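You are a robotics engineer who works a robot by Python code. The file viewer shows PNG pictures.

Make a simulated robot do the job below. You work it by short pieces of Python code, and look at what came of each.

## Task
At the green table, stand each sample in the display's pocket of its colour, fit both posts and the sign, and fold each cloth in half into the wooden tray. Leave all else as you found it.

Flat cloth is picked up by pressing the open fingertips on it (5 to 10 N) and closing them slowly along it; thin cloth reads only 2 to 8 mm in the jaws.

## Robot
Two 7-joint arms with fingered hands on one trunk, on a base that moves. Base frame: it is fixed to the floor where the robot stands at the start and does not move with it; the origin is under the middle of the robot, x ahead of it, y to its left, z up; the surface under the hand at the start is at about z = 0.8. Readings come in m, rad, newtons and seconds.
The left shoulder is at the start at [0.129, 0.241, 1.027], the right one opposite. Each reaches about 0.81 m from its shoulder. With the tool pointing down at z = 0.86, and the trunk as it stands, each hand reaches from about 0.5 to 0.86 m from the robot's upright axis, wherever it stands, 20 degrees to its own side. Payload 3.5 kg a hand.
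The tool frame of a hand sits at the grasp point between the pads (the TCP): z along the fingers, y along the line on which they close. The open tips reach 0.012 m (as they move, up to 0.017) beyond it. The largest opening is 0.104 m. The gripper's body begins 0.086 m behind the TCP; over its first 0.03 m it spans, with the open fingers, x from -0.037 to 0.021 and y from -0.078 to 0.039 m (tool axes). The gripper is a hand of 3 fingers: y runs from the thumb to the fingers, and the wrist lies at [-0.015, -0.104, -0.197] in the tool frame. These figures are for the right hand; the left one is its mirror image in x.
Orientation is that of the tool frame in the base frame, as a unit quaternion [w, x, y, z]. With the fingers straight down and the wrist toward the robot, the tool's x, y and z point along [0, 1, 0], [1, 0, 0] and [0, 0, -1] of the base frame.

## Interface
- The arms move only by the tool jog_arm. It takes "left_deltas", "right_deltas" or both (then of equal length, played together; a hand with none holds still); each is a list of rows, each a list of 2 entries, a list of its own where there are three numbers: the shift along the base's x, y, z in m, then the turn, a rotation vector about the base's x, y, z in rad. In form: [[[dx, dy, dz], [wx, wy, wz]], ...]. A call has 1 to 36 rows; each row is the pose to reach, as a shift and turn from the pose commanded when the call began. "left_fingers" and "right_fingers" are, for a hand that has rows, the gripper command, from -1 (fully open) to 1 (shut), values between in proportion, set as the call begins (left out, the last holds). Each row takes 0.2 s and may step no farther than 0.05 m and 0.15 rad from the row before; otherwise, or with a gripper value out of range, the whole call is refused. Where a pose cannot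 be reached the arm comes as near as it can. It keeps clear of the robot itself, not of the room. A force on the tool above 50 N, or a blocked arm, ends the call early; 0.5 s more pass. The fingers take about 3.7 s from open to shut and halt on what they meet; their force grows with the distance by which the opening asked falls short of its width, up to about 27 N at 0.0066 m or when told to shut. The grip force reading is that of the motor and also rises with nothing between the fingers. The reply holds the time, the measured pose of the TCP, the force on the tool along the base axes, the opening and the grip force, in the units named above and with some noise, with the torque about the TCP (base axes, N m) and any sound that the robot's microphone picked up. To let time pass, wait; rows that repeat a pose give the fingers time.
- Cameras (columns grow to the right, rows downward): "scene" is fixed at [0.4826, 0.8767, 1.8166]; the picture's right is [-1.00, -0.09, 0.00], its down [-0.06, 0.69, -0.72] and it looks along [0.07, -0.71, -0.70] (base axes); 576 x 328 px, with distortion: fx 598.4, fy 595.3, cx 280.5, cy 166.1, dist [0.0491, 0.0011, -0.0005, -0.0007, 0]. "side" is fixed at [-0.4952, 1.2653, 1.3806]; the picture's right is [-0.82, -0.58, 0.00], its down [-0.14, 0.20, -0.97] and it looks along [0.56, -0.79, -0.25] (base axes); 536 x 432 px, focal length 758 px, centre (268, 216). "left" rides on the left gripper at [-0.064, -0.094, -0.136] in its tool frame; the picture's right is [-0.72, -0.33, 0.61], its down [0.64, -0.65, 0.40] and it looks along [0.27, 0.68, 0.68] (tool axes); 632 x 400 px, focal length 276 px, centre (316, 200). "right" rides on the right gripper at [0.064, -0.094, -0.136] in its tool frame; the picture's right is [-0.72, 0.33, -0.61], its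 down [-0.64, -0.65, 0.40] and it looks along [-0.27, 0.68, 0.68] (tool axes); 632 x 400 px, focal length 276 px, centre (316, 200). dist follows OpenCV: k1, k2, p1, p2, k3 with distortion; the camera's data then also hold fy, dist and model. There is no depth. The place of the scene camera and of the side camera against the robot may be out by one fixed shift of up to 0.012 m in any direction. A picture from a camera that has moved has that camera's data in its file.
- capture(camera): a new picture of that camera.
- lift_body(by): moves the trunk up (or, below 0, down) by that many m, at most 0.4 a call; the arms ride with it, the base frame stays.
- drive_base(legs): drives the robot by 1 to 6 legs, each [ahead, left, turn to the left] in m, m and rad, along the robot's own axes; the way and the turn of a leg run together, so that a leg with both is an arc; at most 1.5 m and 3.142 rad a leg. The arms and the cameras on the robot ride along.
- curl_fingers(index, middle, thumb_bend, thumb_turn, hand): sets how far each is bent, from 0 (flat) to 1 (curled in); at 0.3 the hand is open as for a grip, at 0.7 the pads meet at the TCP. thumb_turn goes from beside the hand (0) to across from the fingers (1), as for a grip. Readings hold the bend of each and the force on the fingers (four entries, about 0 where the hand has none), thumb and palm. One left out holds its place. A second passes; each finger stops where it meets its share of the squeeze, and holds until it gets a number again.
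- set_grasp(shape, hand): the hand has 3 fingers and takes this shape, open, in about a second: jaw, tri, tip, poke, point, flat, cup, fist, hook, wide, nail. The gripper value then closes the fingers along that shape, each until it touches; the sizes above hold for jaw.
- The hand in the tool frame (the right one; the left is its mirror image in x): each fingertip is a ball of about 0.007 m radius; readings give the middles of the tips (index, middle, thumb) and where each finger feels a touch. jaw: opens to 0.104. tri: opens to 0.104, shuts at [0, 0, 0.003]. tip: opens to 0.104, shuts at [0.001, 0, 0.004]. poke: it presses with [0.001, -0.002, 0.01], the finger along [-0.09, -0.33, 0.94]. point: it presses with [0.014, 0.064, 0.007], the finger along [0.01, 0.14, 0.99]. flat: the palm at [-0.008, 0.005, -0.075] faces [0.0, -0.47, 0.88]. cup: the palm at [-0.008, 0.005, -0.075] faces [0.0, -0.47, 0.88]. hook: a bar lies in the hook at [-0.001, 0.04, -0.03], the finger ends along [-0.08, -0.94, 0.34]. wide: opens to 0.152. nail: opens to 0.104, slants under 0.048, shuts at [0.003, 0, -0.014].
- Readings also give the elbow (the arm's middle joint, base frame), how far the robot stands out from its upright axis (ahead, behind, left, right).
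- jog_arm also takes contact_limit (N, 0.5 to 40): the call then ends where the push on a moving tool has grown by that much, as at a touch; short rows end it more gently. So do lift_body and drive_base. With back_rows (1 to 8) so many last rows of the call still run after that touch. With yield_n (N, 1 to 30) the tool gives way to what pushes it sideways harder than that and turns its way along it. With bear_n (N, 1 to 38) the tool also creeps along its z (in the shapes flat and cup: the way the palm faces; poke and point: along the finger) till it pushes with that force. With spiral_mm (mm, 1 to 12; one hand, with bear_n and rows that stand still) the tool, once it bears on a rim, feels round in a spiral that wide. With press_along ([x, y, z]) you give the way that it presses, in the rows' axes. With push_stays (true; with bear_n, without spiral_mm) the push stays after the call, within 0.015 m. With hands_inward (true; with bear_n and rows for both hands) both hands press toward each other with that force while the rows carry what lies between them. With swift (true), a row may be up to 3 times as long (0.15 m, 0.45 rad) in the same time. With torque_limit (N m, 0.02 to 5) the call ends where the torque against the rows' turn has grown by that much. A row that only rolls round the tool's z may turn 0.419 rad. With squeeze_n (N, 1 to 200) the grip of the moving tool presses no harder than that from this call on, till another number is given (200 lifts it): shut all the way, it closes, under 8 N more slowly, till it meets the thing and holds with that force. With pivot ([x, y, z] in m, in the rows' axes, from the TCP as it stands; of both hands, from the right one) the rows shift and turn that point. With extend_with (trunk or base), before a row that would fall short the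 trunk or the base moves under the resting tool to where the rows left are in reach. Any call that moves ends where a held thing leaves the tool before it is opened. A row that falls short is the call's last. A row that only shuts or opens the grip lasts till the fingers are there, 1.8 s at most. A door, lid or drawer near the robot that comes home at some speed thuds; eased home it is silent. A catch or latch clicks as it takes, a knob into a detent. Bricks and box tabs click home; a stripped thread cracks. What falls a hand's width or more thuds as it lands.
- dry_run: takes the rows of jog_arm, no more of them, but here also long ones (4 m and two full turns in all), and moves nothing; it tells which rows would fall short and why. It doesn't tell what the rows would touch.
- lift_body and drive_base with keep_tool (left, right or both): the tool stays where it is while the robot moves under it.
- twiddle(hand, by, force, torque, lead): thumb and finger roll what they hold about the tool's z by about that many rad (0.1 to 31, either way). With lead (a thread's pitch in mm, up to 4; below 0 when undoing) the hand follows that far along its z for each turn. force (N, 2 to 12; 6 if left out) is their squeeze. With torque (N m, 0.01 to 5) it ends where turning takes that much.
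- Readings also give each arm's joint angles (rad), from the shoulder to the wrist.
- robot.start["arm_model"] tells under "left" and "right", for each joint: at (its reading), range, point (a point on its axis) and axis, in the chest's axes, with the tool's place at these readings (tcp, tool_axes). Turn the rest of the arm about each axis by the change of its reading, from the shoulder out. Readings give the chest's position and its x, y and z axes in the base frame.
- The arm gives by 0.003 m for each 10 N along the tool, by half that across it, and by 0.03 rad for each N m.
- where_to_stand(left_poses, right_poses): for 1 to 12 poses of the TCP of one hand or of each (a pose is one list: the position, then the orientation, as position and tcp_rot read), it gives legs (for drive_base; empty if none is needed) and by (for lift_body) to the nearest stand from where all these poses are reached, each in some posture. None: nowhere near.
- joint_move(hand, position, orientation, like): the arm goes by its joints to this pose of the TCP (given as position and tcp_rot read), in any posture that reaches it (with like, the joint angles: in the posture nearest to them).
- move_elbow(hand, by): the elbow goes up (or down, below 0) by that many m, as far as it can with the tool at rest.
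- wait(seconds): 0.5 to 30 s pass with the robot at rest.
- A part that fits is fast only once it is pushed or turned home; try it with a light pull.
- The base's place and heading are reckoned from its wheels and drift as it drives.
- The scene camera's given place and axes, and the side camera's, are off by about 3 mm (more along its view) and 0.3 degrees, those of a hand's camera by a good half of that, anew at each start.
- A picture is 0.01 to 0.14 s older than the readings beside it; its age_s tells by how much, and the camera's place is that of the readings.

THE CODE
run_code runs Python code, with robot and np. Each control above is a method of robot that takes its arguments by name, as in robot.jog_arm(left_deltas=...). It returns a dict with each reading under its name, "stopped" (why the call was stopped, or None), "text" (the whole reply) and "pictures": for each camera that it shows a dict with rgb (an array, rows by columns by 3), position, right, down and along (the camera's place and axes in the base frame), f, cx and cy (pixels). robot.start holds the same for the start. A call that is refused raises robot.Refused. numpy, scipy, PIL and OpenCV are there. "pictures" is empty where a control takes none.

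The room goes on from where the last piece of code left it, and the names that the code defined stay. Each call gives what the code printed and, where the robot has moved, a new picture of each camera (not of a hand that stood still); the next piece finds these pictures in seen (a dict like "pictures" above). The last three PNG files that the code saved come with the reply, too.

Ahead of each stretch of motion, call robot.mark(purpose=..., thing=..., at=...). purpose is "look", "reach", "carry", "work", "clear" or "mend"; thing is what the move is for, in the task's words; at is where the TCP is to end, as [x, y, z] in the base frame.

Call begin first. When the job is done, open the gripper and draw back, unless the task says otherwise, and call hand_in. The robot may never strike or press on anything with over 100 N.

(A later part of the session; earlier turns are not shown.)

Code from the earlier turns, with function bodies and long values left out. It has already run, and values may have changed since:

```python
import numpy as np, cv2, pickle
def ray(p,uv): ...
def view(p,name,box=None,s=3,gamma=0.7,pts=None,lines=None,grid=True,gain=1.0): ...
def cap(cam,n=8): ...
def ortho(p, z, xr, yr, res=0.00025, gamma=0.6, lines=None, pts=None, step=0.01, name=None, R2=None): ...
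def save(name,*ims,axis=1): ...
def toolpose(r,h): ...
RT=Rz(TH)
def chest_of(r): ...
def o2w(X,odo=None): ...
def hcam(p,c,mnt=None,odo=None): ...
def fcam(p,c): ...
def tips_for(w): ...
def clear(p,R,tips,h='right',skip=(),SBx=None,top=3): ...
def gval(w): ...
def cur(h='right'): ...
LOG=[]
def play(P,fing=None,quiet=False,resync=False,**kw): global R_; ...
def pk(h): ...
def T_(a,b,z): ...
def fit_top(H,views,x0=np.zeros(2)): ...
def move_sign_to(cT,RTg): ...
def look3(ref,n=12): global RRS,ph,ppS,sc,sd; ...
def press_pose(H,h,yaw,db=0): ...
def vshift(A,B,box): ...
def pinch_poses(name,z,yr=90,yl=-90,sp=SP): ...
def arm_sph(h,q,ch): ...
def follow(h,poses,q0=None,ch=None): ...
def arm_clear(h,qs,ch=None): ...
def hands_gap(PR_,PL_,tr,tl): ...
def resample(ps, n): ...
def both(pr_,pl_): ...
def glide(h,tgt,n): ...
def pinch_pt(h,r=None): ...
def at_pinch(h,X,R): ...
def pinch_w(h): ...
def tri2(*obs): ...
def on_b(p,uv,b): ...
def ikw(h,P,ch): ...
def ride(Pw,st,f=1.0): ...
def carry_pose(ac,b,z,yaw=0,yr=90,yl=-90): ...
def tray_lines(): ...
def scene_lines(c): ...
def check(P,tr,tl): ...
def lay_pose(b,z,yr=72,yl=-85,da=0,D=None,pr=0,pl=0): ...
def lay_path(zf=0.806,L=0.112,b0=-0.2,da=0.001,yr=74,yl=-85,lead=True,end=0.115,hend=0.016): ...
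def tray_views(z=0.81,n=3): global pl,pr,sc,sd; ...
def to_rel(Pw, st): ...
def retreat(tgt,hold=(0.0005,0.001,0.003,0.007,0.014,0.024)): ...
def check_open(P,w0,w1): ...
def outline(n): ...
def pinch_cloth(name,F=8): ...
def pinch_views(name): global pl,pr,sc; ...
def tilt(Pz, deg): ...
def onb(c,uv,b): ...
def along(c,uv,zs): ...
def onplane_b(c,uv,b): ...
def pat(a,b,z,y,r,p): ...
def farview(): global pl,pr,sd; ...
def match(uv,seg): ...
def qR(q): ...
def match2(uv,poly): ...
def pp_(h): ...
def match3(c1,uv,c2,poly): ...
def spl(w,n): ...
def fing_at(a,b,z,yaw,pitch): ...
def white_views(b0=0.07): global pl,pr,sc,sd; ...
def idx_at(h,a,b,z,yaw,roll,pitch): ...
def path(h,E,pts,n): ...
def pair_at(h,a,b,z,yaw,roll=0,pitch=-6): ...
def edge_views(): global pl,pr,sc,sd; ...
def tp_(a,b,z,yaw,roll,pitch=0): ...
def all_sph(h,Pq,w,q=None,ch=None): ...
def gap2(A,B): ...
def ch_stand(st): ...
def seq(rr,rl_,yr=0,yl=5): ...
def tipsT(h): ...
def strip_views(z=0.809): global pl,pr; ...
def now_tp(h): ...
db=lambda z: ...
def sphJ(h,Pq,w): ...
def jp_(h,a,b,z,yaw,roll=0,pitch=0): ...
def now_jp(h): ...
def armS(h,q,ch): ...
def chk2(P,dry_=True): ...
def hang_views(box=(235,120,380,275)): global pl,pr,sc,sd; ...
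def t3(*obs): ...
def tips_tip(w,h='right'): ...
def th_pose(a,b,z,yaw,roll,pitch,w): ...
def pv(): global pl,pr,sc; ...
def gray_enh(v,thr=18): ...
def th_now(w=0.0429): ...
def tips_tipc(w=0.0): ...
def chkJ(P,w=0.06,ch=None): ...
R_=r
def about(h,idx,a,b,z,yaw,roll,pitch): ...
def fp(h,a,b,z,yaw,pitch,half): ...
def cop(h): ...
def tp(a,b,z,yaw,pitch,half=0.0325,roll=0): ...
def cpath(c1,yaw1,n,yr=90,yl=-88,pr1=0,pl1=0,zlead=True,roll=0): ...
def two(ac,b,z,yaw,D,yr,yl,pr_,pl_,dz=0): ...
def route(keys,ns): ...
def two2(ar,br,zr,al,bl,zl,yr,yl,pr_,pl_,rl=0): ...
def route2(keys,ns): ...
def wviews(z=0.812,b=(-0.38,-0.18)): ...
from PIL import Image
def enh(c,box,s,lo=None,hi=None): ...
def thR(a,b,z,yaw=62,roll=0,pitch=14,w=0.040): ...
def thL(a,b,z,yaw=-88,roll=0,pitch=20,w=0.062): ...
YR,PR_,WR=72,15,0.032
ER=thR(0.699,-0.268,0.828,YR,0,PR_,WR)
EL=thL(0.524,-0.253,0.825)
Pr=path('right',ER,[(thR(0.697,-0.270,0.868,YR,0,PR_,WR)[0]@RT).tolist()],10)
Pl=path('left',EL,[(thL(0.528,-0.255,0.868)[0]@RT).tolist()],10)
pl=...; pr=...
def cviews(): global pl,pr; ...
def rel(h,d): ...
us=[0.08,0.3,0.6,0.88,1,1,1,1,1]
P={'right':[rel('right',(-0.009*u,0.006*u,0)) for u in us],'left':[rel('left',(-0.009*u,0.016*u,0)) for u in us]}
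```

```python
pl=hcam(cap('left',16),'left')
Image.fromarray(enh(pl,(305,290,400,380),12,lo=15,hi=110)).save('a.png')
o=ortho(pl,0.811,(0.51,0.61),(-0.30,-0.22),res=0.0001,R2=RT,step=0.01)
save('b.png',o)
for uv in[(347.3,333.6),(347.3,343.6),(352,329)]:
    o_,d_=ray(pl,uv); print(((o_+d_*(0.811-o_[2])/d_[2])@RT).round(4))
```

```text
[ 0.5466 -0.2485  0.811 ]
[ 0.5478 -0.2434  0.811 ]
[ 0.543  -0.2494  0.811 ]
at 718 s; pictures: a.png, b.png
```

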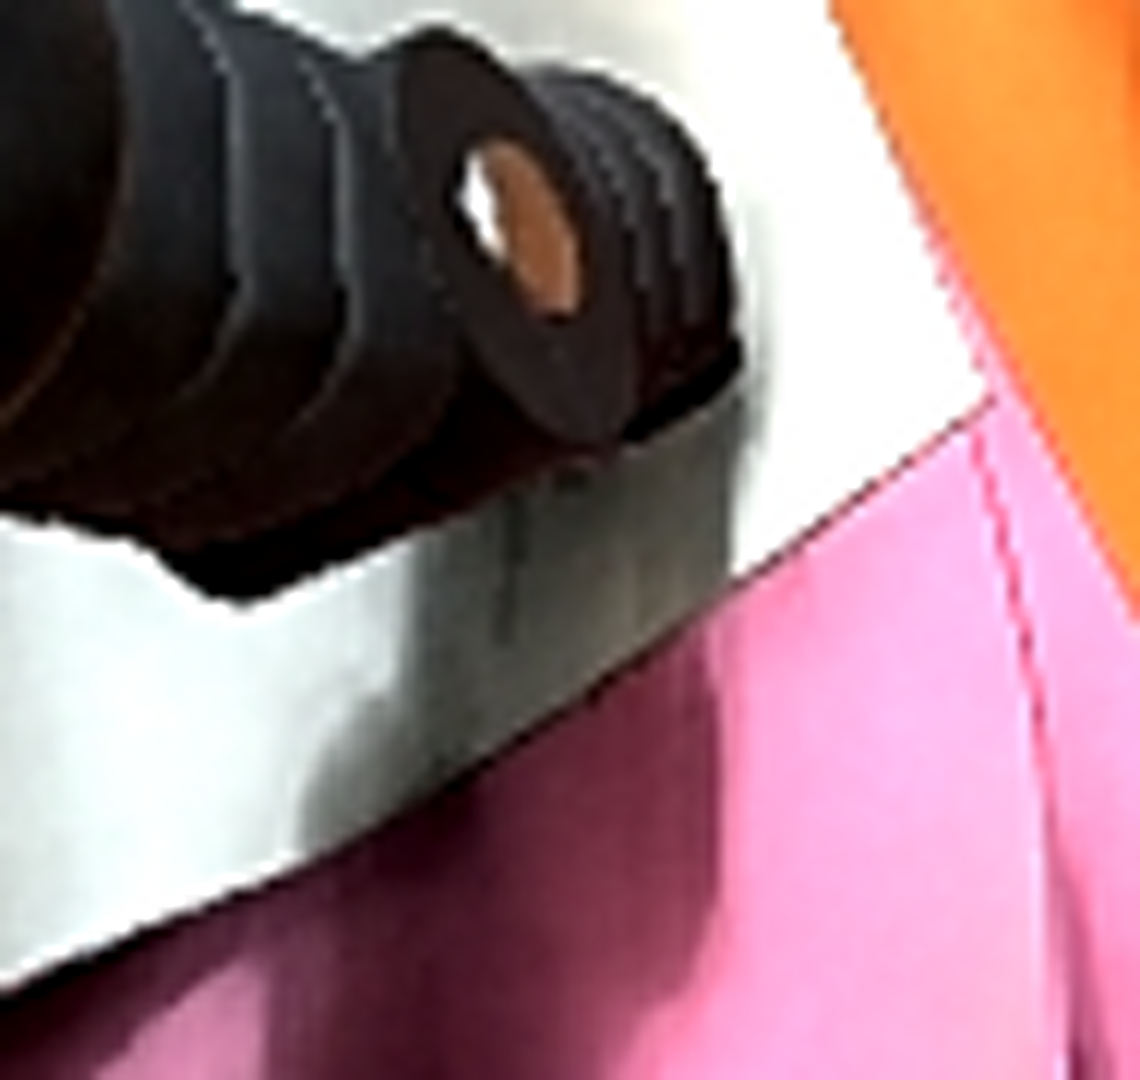

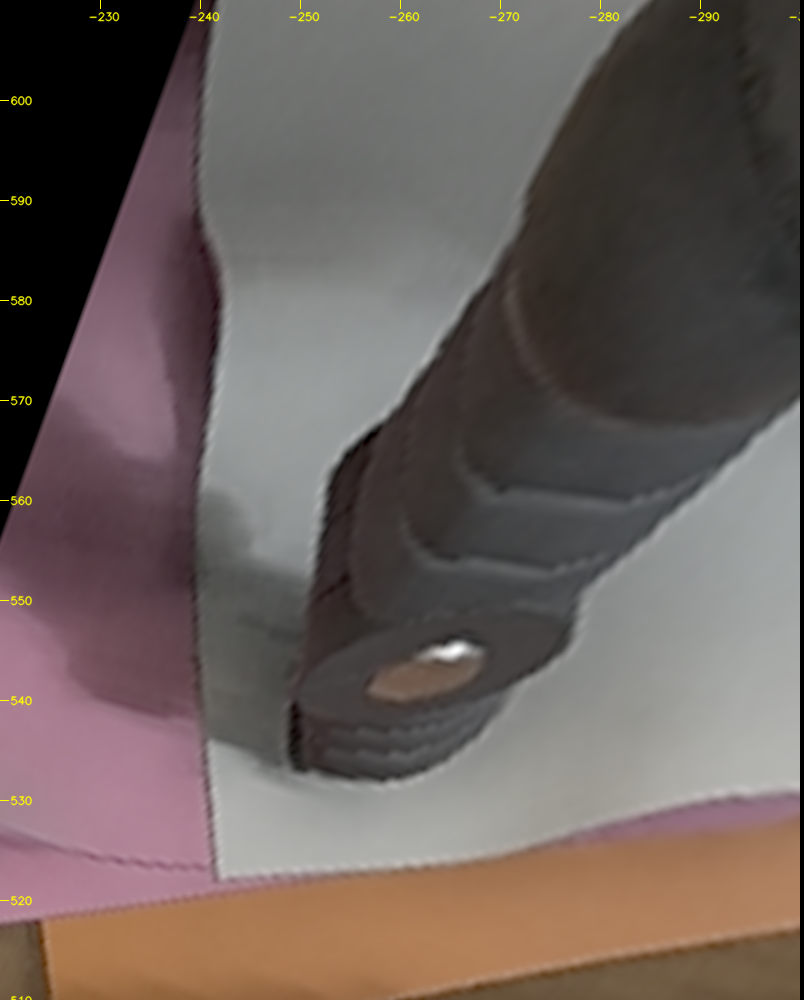

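```python
def LT(a,b,z,yaw=-88,pitch=20): return about('left',2,a,b,z,yaw,0,pitch)
pts=[(0.5368,-0.2546,0.8195),(0.539,-0.2546,0.8203),(0.546,-0.2546,0.8203),(0.556,-0.255,0.8203),(0.567,-0.255,0.8203),(0.578,-0.255,0.8203),(0.589,-0.255,0.8203),(0.598,-0.255,0.8203),(0.602,-0.255,0.8203)]
Pl=[LT(*p) for p in pts]
P={'right':[cur('right')]*len(Pl),'left':Pl}
ok=chkJ(P,0.062)
print(R_['right_wrist_force'])
```

```text
gap 19 ik 0.0 0.0 [ 1.47  0.44 -0.87  1.13  1.54 -1.1  -0.69] [ 1.68  0.07 -1.35  1.02  2.07 -0.97 -0.99] (32, 'wall', 0) (35, 'blockR', 6)
((16.6, 'trayL', 'index2'), 0) ((28.6, 'trayF', 'thumb1'), 0)
every row is in reach
[1.8, -1.3, 4.9]
at 718 s; pictures: scene, side
```

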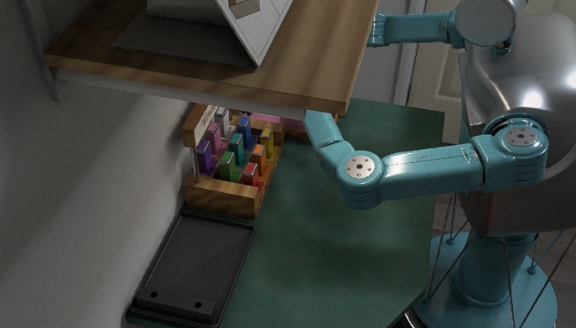

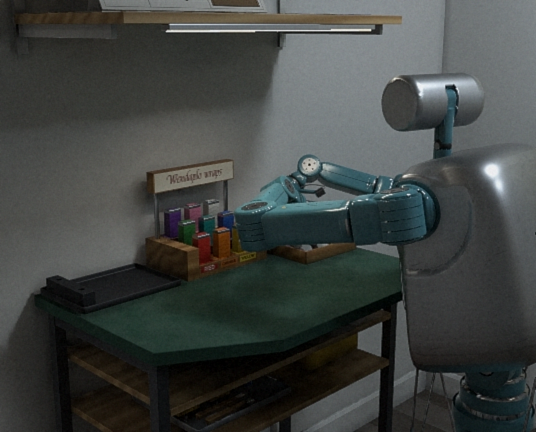

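```python
pts[-2]=(0.595,-0.255,0.8203); pts[-1]=(0.597,-0.255,0.8203)
Pl=[LT(*p,pitch=pp) for p,pp in zip(pts,np.linspace(20,17,len(pts)))]
P={'right':[cur('right')]*len(Pl),'left':Pl}
if chkJ(P,0.062):
    robot.mark(purpose='work',thing='white cloth',at=Pl[-1][0].round(3).tolist())
    play({'left':Pl},resync=True)
    print(tipsT('left').round(4),R_['right_wrist_force'])
    cviews()
    Image.fromarray(enh(pl,(280,190,520,400),5)).save('b.png')
```

```text
gap 18 ik 0.0 0.0001 [ 1.47  0.44 -0.87  1.13  1.54 -1.1  -0.69] [ 1.71  0.06 -1.39  1.04  2.05 -0.97 -0.94] (32, 'wall', 0) (40, 'blockR', 5)
((16.6, 'trayL', 'index2'), 0) ((27.1, 'trayR', 'middle2'), 8)
every row is in reach
left err mm [ 0.   0.6 -0.5] deg [0.08 0.33 0.1 ]
t 720.7 stopped None
left p [0.5384, -0.3935, 0.8335] F [-0.2, -1.3, 1.0] M [0.25, 0.01, -0.03] w 0.0624 gf 0.1 bend [0.47, 0.47, 0.46, 0.99] ff [0.0, 0.1, 0.0, 0.0, 0.0, 0.0]
left joints allow a turn about the tool's z of: [0.349, -0.524]
[[ 0.594  -0.3272  0.841 ]
 [ 0.6109 -0.3272  0.8407]
 [ 0.5966 -0.2528  0.8184]] [1.4, -0.7, 4.9]
at 721 s; pictures: scene, left, side, a.png, c.png, b.png
```

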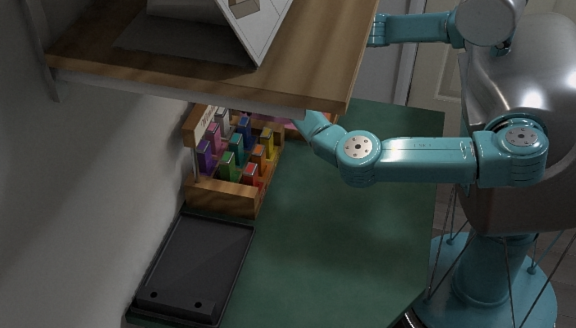

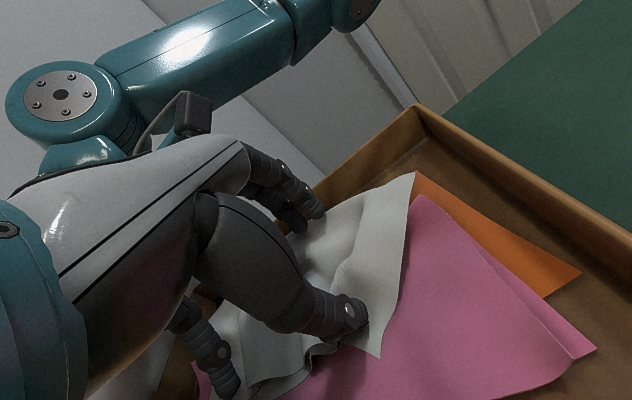

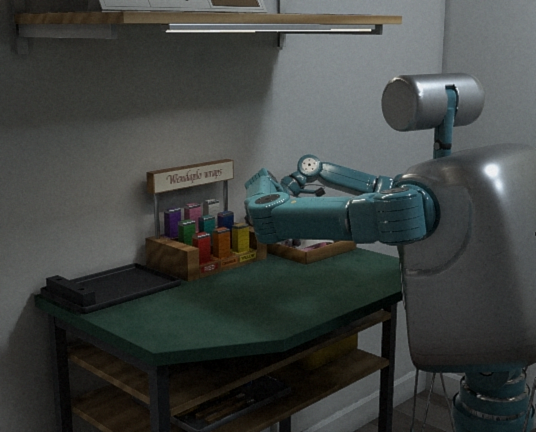

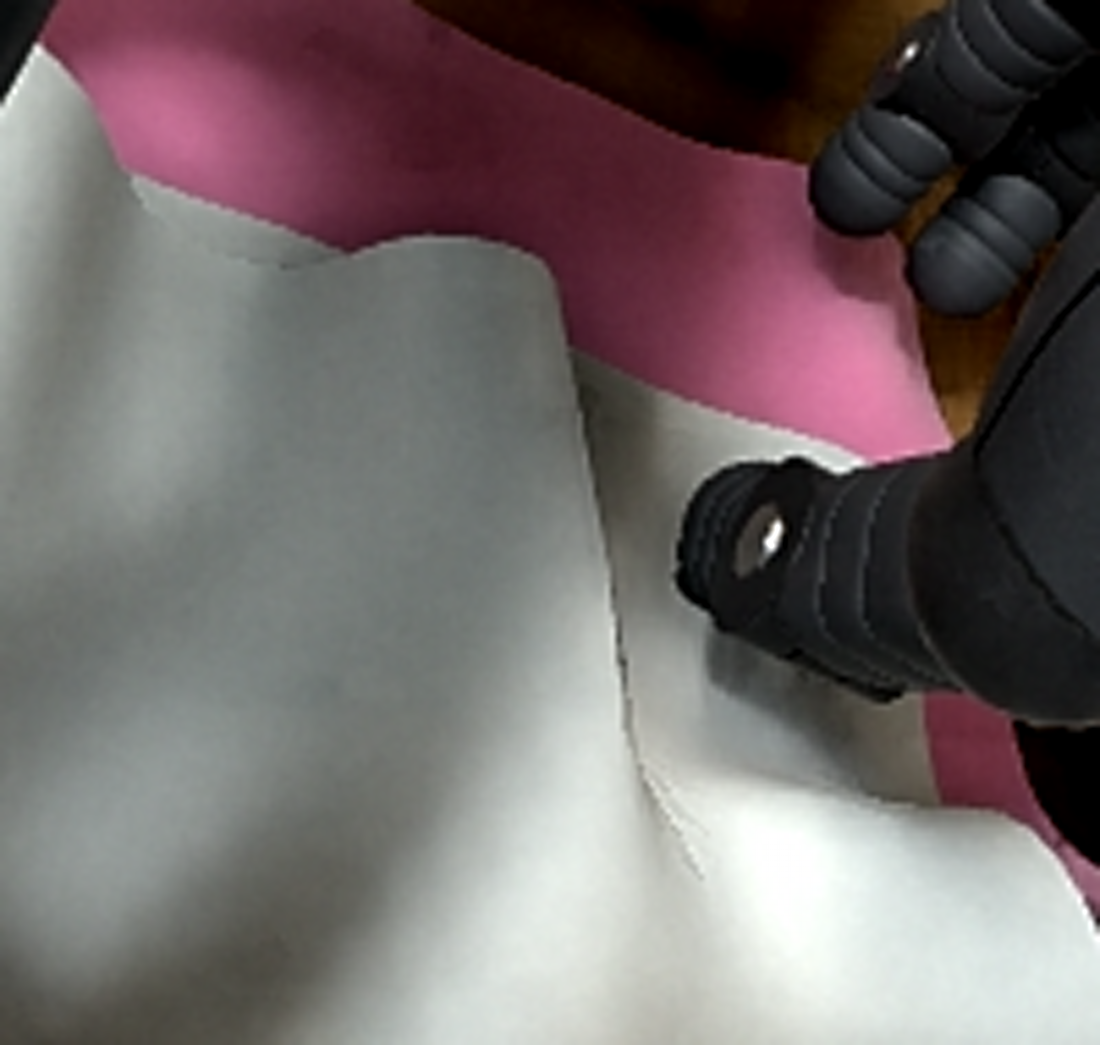

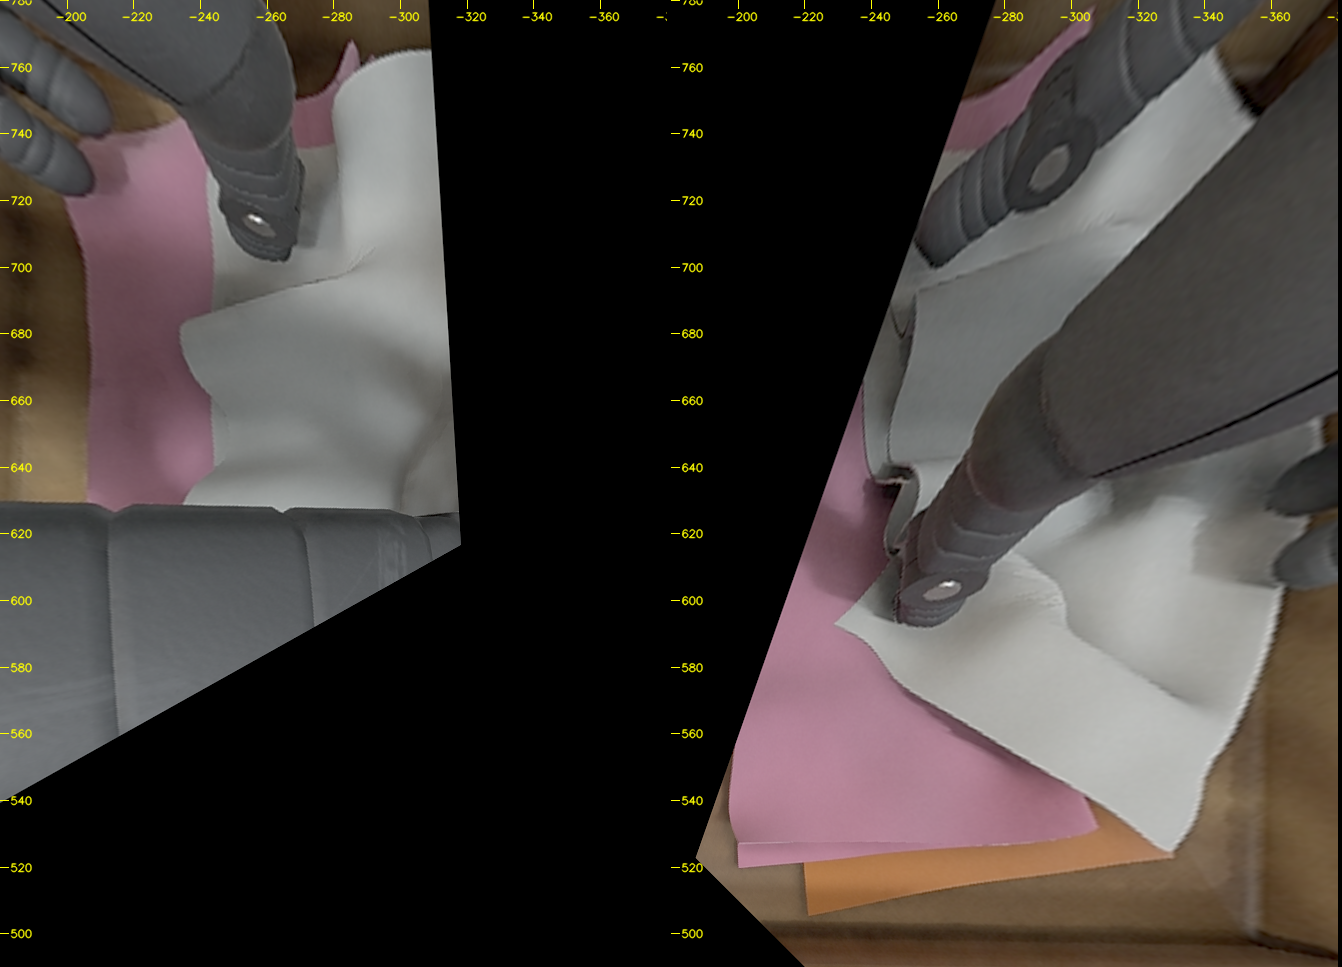

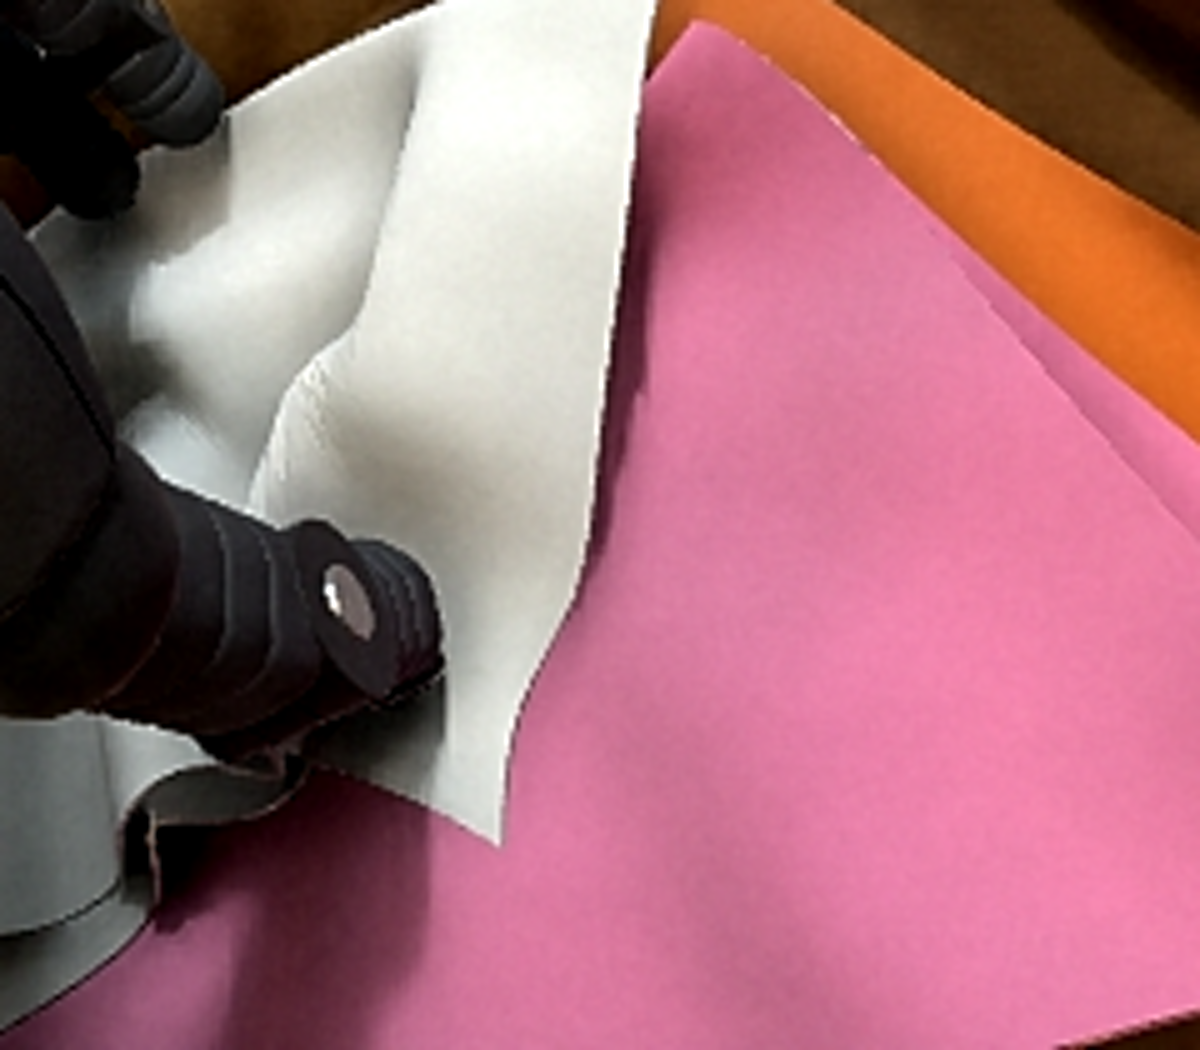

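```python
print(tipsT('left').round(4))
pts=[(0.596,-0.253,0.822),(0.592,-0.251,0.832),(0.578,-0.250,0.840),(0.556,-0.252,0.838),(0.542,-0.258,0.830),(0.540,-0.260,0.827)]
Pl=[LT(*p,pitch=pp) for p,pp in zip(pts,np.linspace(17,19,len(pts)))]
P={'right':[cur('right')]*len(Pl),'left':Pl}
if chkJ(P,0.062):
    robot.mark(purpose='mend',thing='white cloth',at=Pl[-1][0].round(3).tolist())
    play({'left':Pl})
    print(tipsT('left').round(4),R_['right_wrist_force'])
    cviews()
    Image.fromarray(enh(pr,(0,90,260,400),4)).save('a.png')
    Image.fromarray(enh(pl,(170,200,430,400),5)).save('b.png')
```

```text
[[ 0.594  -0.3272  0.841 ]
 [ 0.6109 -0.3272  0.8407]
 [ 0.5966 -0.2528  0.8184]]
gap 12 ik 0.0 0.0 [ 1.47  0.44 -0.87  1.13  1.54 -1.1  -0.69] [ 1.7   0.21 -1.42  1.42  1.94 -0.83 -0.7 ] (32, 'wall', 0) (44, 'blockR', 0)
((16.6, 'trayL', 'index2'), 0) ((26.5, 'trayR', 'middle2'), 5)
every row is in reach
left err mm [-0.3 -0.6 -0.3] deg [-0.16 -0.09  0.38]
t 722.3 stopped None
left p [0.481, -0.3908, 0.8431] F [0.3, -1.4, 1.2] M [0.3, 0.05, -0.1] w 0.0624 gf 0.0 bend [0.47, 0.47, 0.46, 0.99] ff [0.0, 0.1, 0.1, 0.0, 0.1, 0.0]
left joints allow a turn about the tool's z of: [1.047, -0.349]
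[[ 0.5371 -0.3342  0.852 ]
 [ 0.554  -0.3341  0.8518]
 [ 0.5396 -0.2607  0.8266]] [1.0, -0.1, 3.8]
at 722 s; pictures: scene, left, side, c.png, a.png, b.png
```

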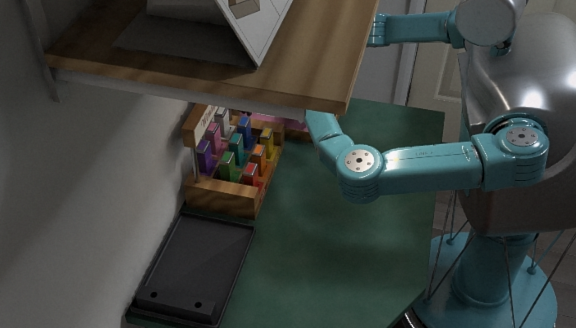

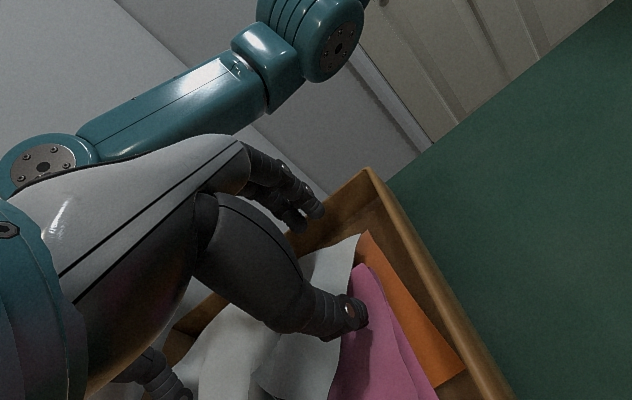

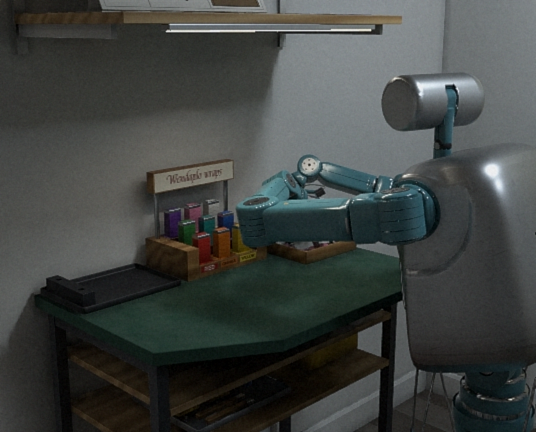

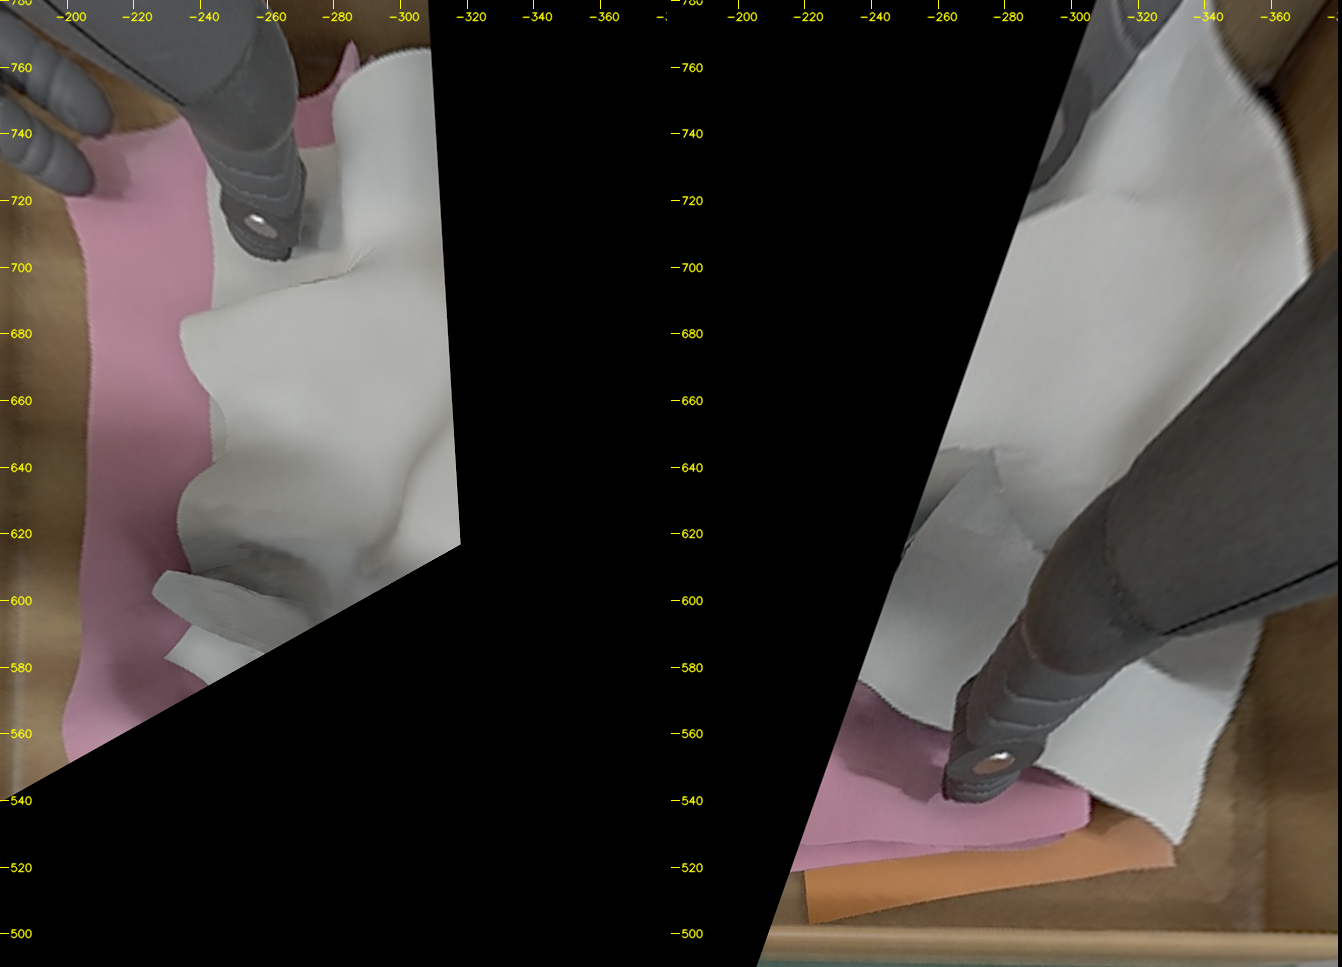

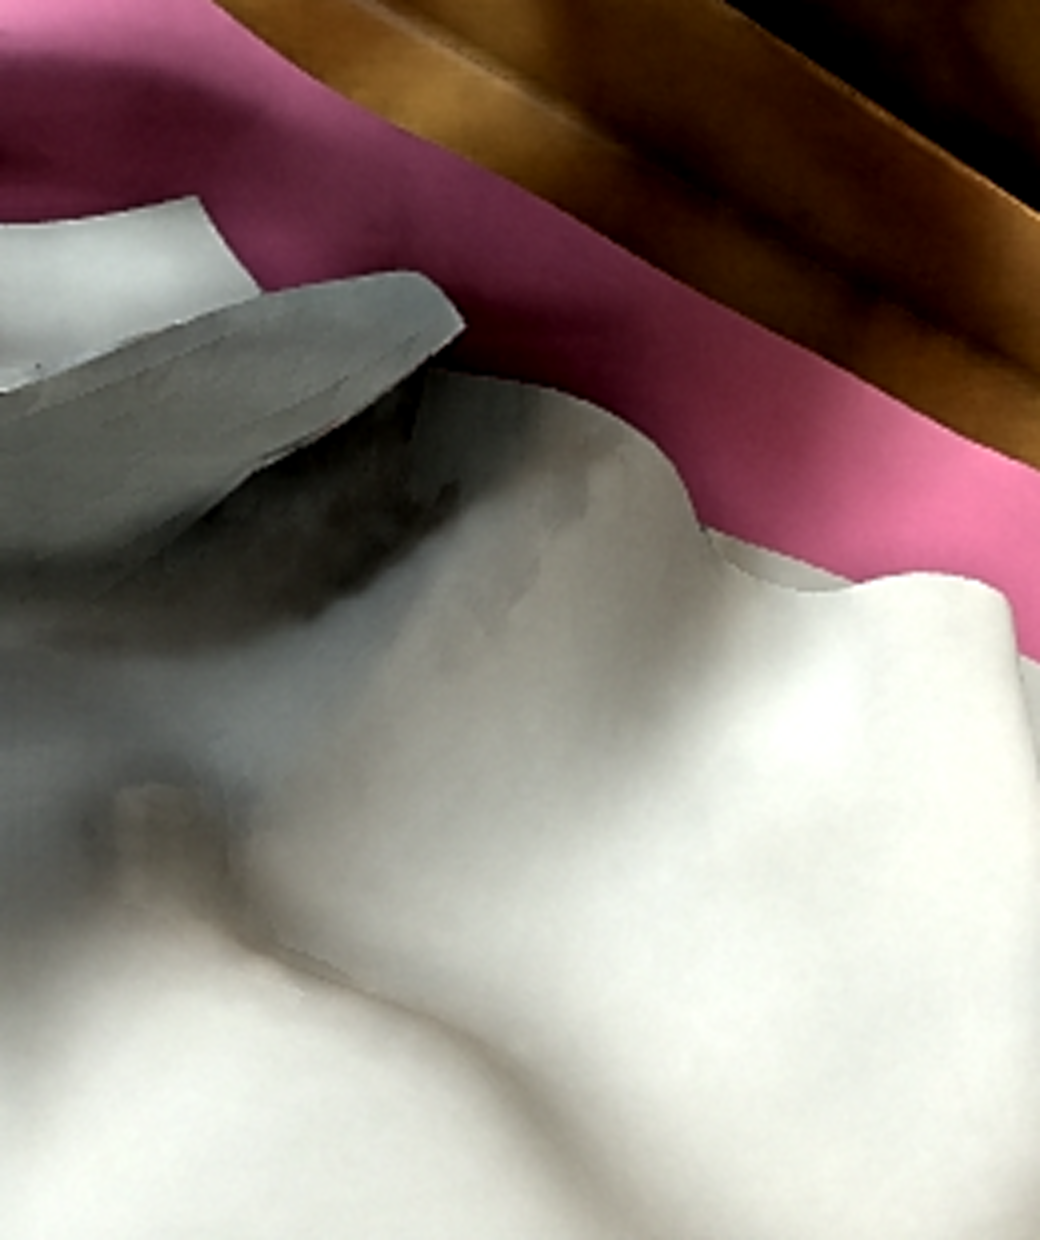

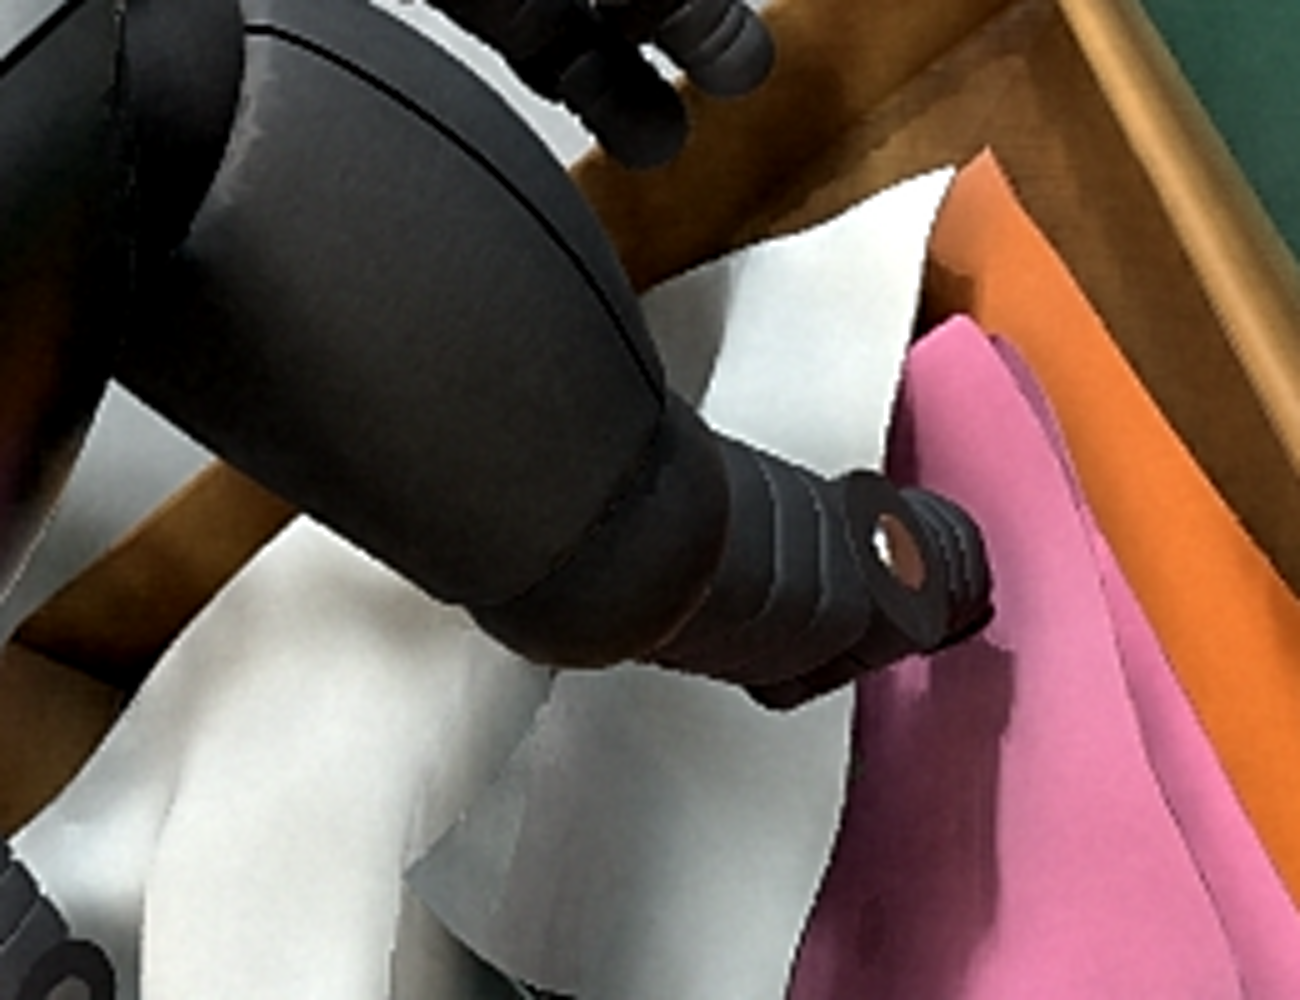

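```python
print('apex',t3((pr,(116,171)),(pl,(251.4,375))),t3((pr,(104,158)),(pl,(251.4,375))))
for uv in[(116,171),(104,158),(60,165),(0,188),(63,207),(49,139)]:
    o_,d_=ray(pr,uv); print(uv,[((o_+d_*(z-o_[2])/d_[2])@RT).round(3)[:2].tolist() for z in(0.815,0.825,0.835,0.845)])
for uv in[(251.4,375),(265,355),(280,336),(310,285),(314,258)]:
    o_,d_=ray(pl,uv); print('L',uv,[((o_+d_*(z-o_[2])/d_[2])@RT).round(3)[:2].tolist() for z in(0.815,0.825,0.835,0.845)])
sd=fcam(cap('side',4),'side'); sc=fcam(cap('scene',4),'scene')
save('a.png',view(sd,None,(260,220,360,265),s=11,gamma=0.5),view(sc,None,(270,100,340,140),s=10,gamma=0.6))
```

```text
apex (array([ 0.6103, -0.2535,  0.8383]), [[-1.2, 0.3], [-0.6, 0.5]]) (array([ 0.6058, -0.2516,  0.8408]), [[1.7, -0.3], [0.8, -0.7]])
(116, 171) [[0.609, -0.232], [0.61, -0.241], [0.61, -0.25], [0.611, -0.259]]
(104, 158) [[0.602, -0.228], [0.604, -0.237], [0.605, -0.247], [0.606, -0.256]]
(60, 165) [[0.592, -0.241], [0.594, -0.25], [0.596, -0.258], [0.598, -0.266]]
(0, 188) [[0.585, -0.261], [0.587, -0.267], [0.59, -0.274], [0.593, -0.281]]
(63, 207) [[0.602, -0.259], [0.603, -0.266], [0.604, -0.273], [0.606, -0.28]]
(49, 139) [[0.584, -0.231], [0.586, -0.24], [0.589, -0.249], [0.592, -0.259]]
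L (251.4, 375) [[0.641, -0.274], [0.628, -0.265], [0.614, -0.256], [0.601, -0.248]]
L (265, 355) [[0.628, -0.282], [0.615, -0.273], [0.603, -0.263], [0.591, -0.254]]
L (280, 336) [[0.612, -0.289], [0.601, -0.279], [0.59, -0.269], [0.579, -0.259]]
L (310, 285) [[0.58, -0.315], [0.571, -0.303], [0.563, -0.291], [0.554, -0.279]]
L (314, 258) [[0.573, -0.34], [0.565, -0.326], [0.557, -0.312], [0.549, -0.298]]
at 722 s; pictures: a.png
```

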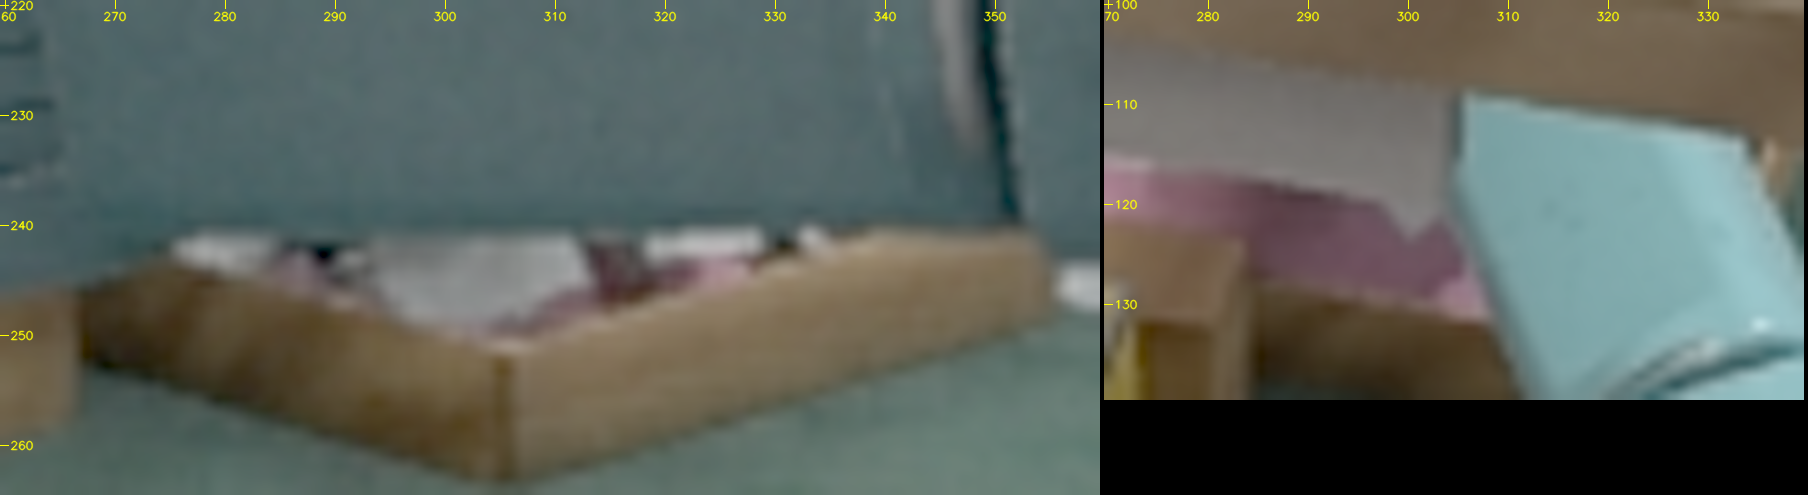

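```python
YL=-40
EL=jp_('left',0.597,-0.262,0.826,YL,0,0)
mid1=jp_('left',0.556,-0.288,0.866,-70,0,12); mid2=jp_('left',0.590,-0.266,0.864,-45,0,2)
Pl=path('left',EL,[(mid1[0]@RT).tolist(),(mid2[0]@RT).tolist()],13)
up=[jp_('left',0.597+0.013*u,-0.262-0.013*u,0.826+0.052*u,YL,0,0) for u in(0.3,0.6,1)]
P={'right':[cur('right')]*(len(Pl)+3),'left':Pl+up}
print(chkJ(P,0.034))
t=tips_for(0.04)*[-1,1,1]
for p,R in Pl: print((np.array([p+R@x for x in t])@RT).round(3)[[0,2]].tolist())
```

```text
gap 8 ik 0.0 0.0001 [ 1.47  0.44 -0.87  1.13  1.54 -1.1  -0.69] [ 2.15  0.03 -1.78  1.33  1.57 -0.86  0.54] (32, 'wall', 0) (63, 'blockR', 0)
((23.5, 'trayL', 'index1'), 0) ((34.3, 'trayF', 'thumb2'), 0)
every row is in reach
False
[[0.537, -0.323, 0.851], [0.541, -0.271, 0.833]]
[[0.54, -0.322, 0.856], [0.542, -0.27, 0.839]]
[[0.545, -0.32, 0.863], [0.543, -0.268, 0.848]]
[[0.553, -0.317, 0.87], [0.547, -0.265, 0.856]]
[[0.563, -0.313, 0.875], [0.552, -0.261, 0.863]]
[[0.574, -0.307, 0.877], [0.558, -0.256, 0.867]]
[[0.585, -0.301, 0.876], [0.564, -0.251, 0.868]]
[[0.595, -0.296, 0.871], [0.57, -0.247, 0.865]]
[[0.604, -0.291, 0.862], [0.574, -0.245, 0.858]]
[[0.609, -0.288, 0.85], [0.576, -0.244, 0.848]]
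[[0.612, -0.286, 0.838], [0.576, -0.245, 0.837]]
[[0.613, -0.285, 0.829], [0.576, -0.245, 0.828]]
[[0.613, -0.285, 0.825], [0.575, -0.245, 0.825]]
at 722 s; pictures: scene, side
```

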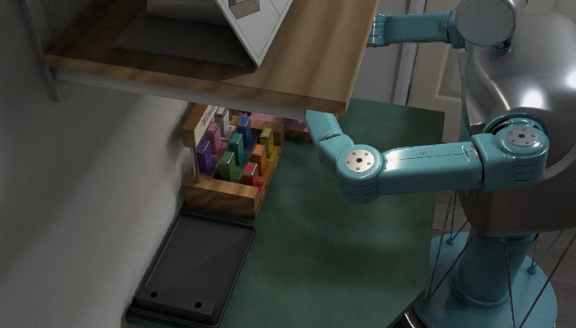

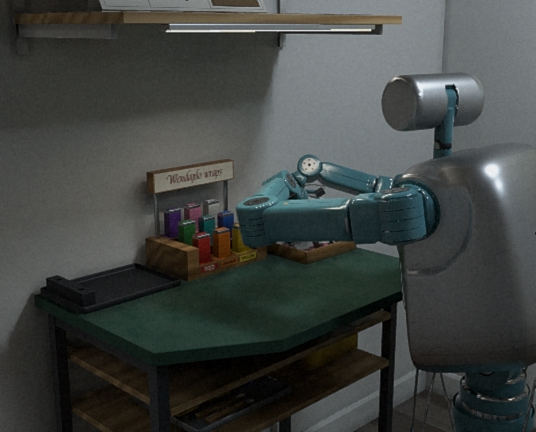

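```python
def gaps(P,wr,wl):
    qr=follow('right',P['right']); ql=follow('left',P['left']); ch=chest_of(R_)
    return [round(gap2(np.r_[sphJ('right',a,wr),armS('right',qa[0],ch)],np.r_[sphJ('left',b,wl),armS('left',qb[0],ch)])*1000) for a,b,qa,qb in zip(P['right'],P['left'],qr,ql)],arm_clear('right',qr),arm_clear('left',ql)
print(gaps(P,0.032,0.034))
tR=tipsT('right')[2]
for yr,pt in((78,15),(80,15),(78,20),(72,22)):
    ER=about('right',2,*tR,yr,0,pt)
    for yl in(-40,-50):
        Ls=[jp_('left',0.597+0.013*u,-0.262-0.013*u,0.826+0.052*u,yl,0,0) for u in(0,0.5,1)]
        print(yr,pt,yl,gaps({'right':glide('right',ER,5)+[ER]*3,'left':glide('left',Ls[0],5)+Ls},0.032,0.02))
```

```text
([39, 35, 30, 23, 18, 16, 20, 24, 27, 28, 29, 32, 33, 24, 18, 8], (32, 'wall', 0), (63, 'blockR', 0))
78 15 -40 ([38, 36, 42, 41, 37, 37, 26, 15], (23, 'wall', 4), (63, 'blockR', 0))
78 15 -50 ([39, 36, 39, 42, 39, 39, 27, 18], (23, 'wall', 4), (63, 'blockR', 0))
80 15 -40 ([39, 38, 44, 44, 38, 38, 27, 17], (20, 'wall', 4), (63, 'blockR', 0))
80 15 -50 ([39, 37, 41, 45, 40, 40, 29, 19], (20, 'wall', 4), (63, 'blockR', 0))
78 20 -40 ([39, 38, 46, 43, 37, 37, 26, 15], (25, 'wall', 4), (63, 'blockR', 0))
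78 20 -50 ([39, 37, 43, 44, 38, 38, 27, 17], (25, 'wall', 4), (63, 'blockR', 0))
72 22 -40 ([37, 33, 39, 38, 33, 33, 22, 10], (32, 'wall', 0), (63, 'blockR', 0))
72 22 -50 ([37, 33, 37, 38, 34, 34, 22, 11], (32, 'wall', 0), (63, 'blockR', 0))
at 722 s; pictures: none, as the robot has not moved
```

```python
up=[jp_('left',0.597+0.008*u,-0.262-0.010*u,0.826+0.044*u,YL,0,0) for u in(0.3,0.6,1)]
print(gaps({'right':[cur('right')]*(len(Pl)+3),'left':Pl+up},0.032,0.034))
robot.mark(purpose='mend',thing='white cloth',at=EL[0].round(3).tolist())
play({'left':Pl},{'left':gval(0.034)})
print(tipsT('left').round(4),R_['right_wrist_force'])
cviews()
Image.fromarray(enh(pr,(0,90,260,400),4)).save('a.png')
Image.fromarray(enh(pl,(200,130,520,400),4)).save('b.png')
```

```text
([39, 35, 30, 23, 18, 16, 20, 24, 27, 28, 29, 32, 33, 25, 20, 14], (32, 'wall', 0), (63, 'blockR', 0))
left err mm [-0.3 -0.2 -0.5] deg [-0.07 -0.15  0.16]
t 725.2 stopped None
left p [0.5411, -0.3672, 0.8285] F [-0.1, -0.7, 1.2] M [0.16, 0.03, 0.04] w 0.0348 gf 0.0 bend [0.57, 0.57, 0.56, 1.0] ff [0.0, 0.0, 0.1, 0.0, 0.0, 0.0]
left joints allow a turn about the tool's z of: [1.222, -1.571]
[[ 0.61   -0.2832  0.8241]
 [ 0.6227 -0.2699  0.8246]
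 [ 0.5764 -0.2473  0.8259]] [0.6, 0.0, 4.1]
at 725 s; pictures: scene, left, side, c.png, a.png, b.png
```

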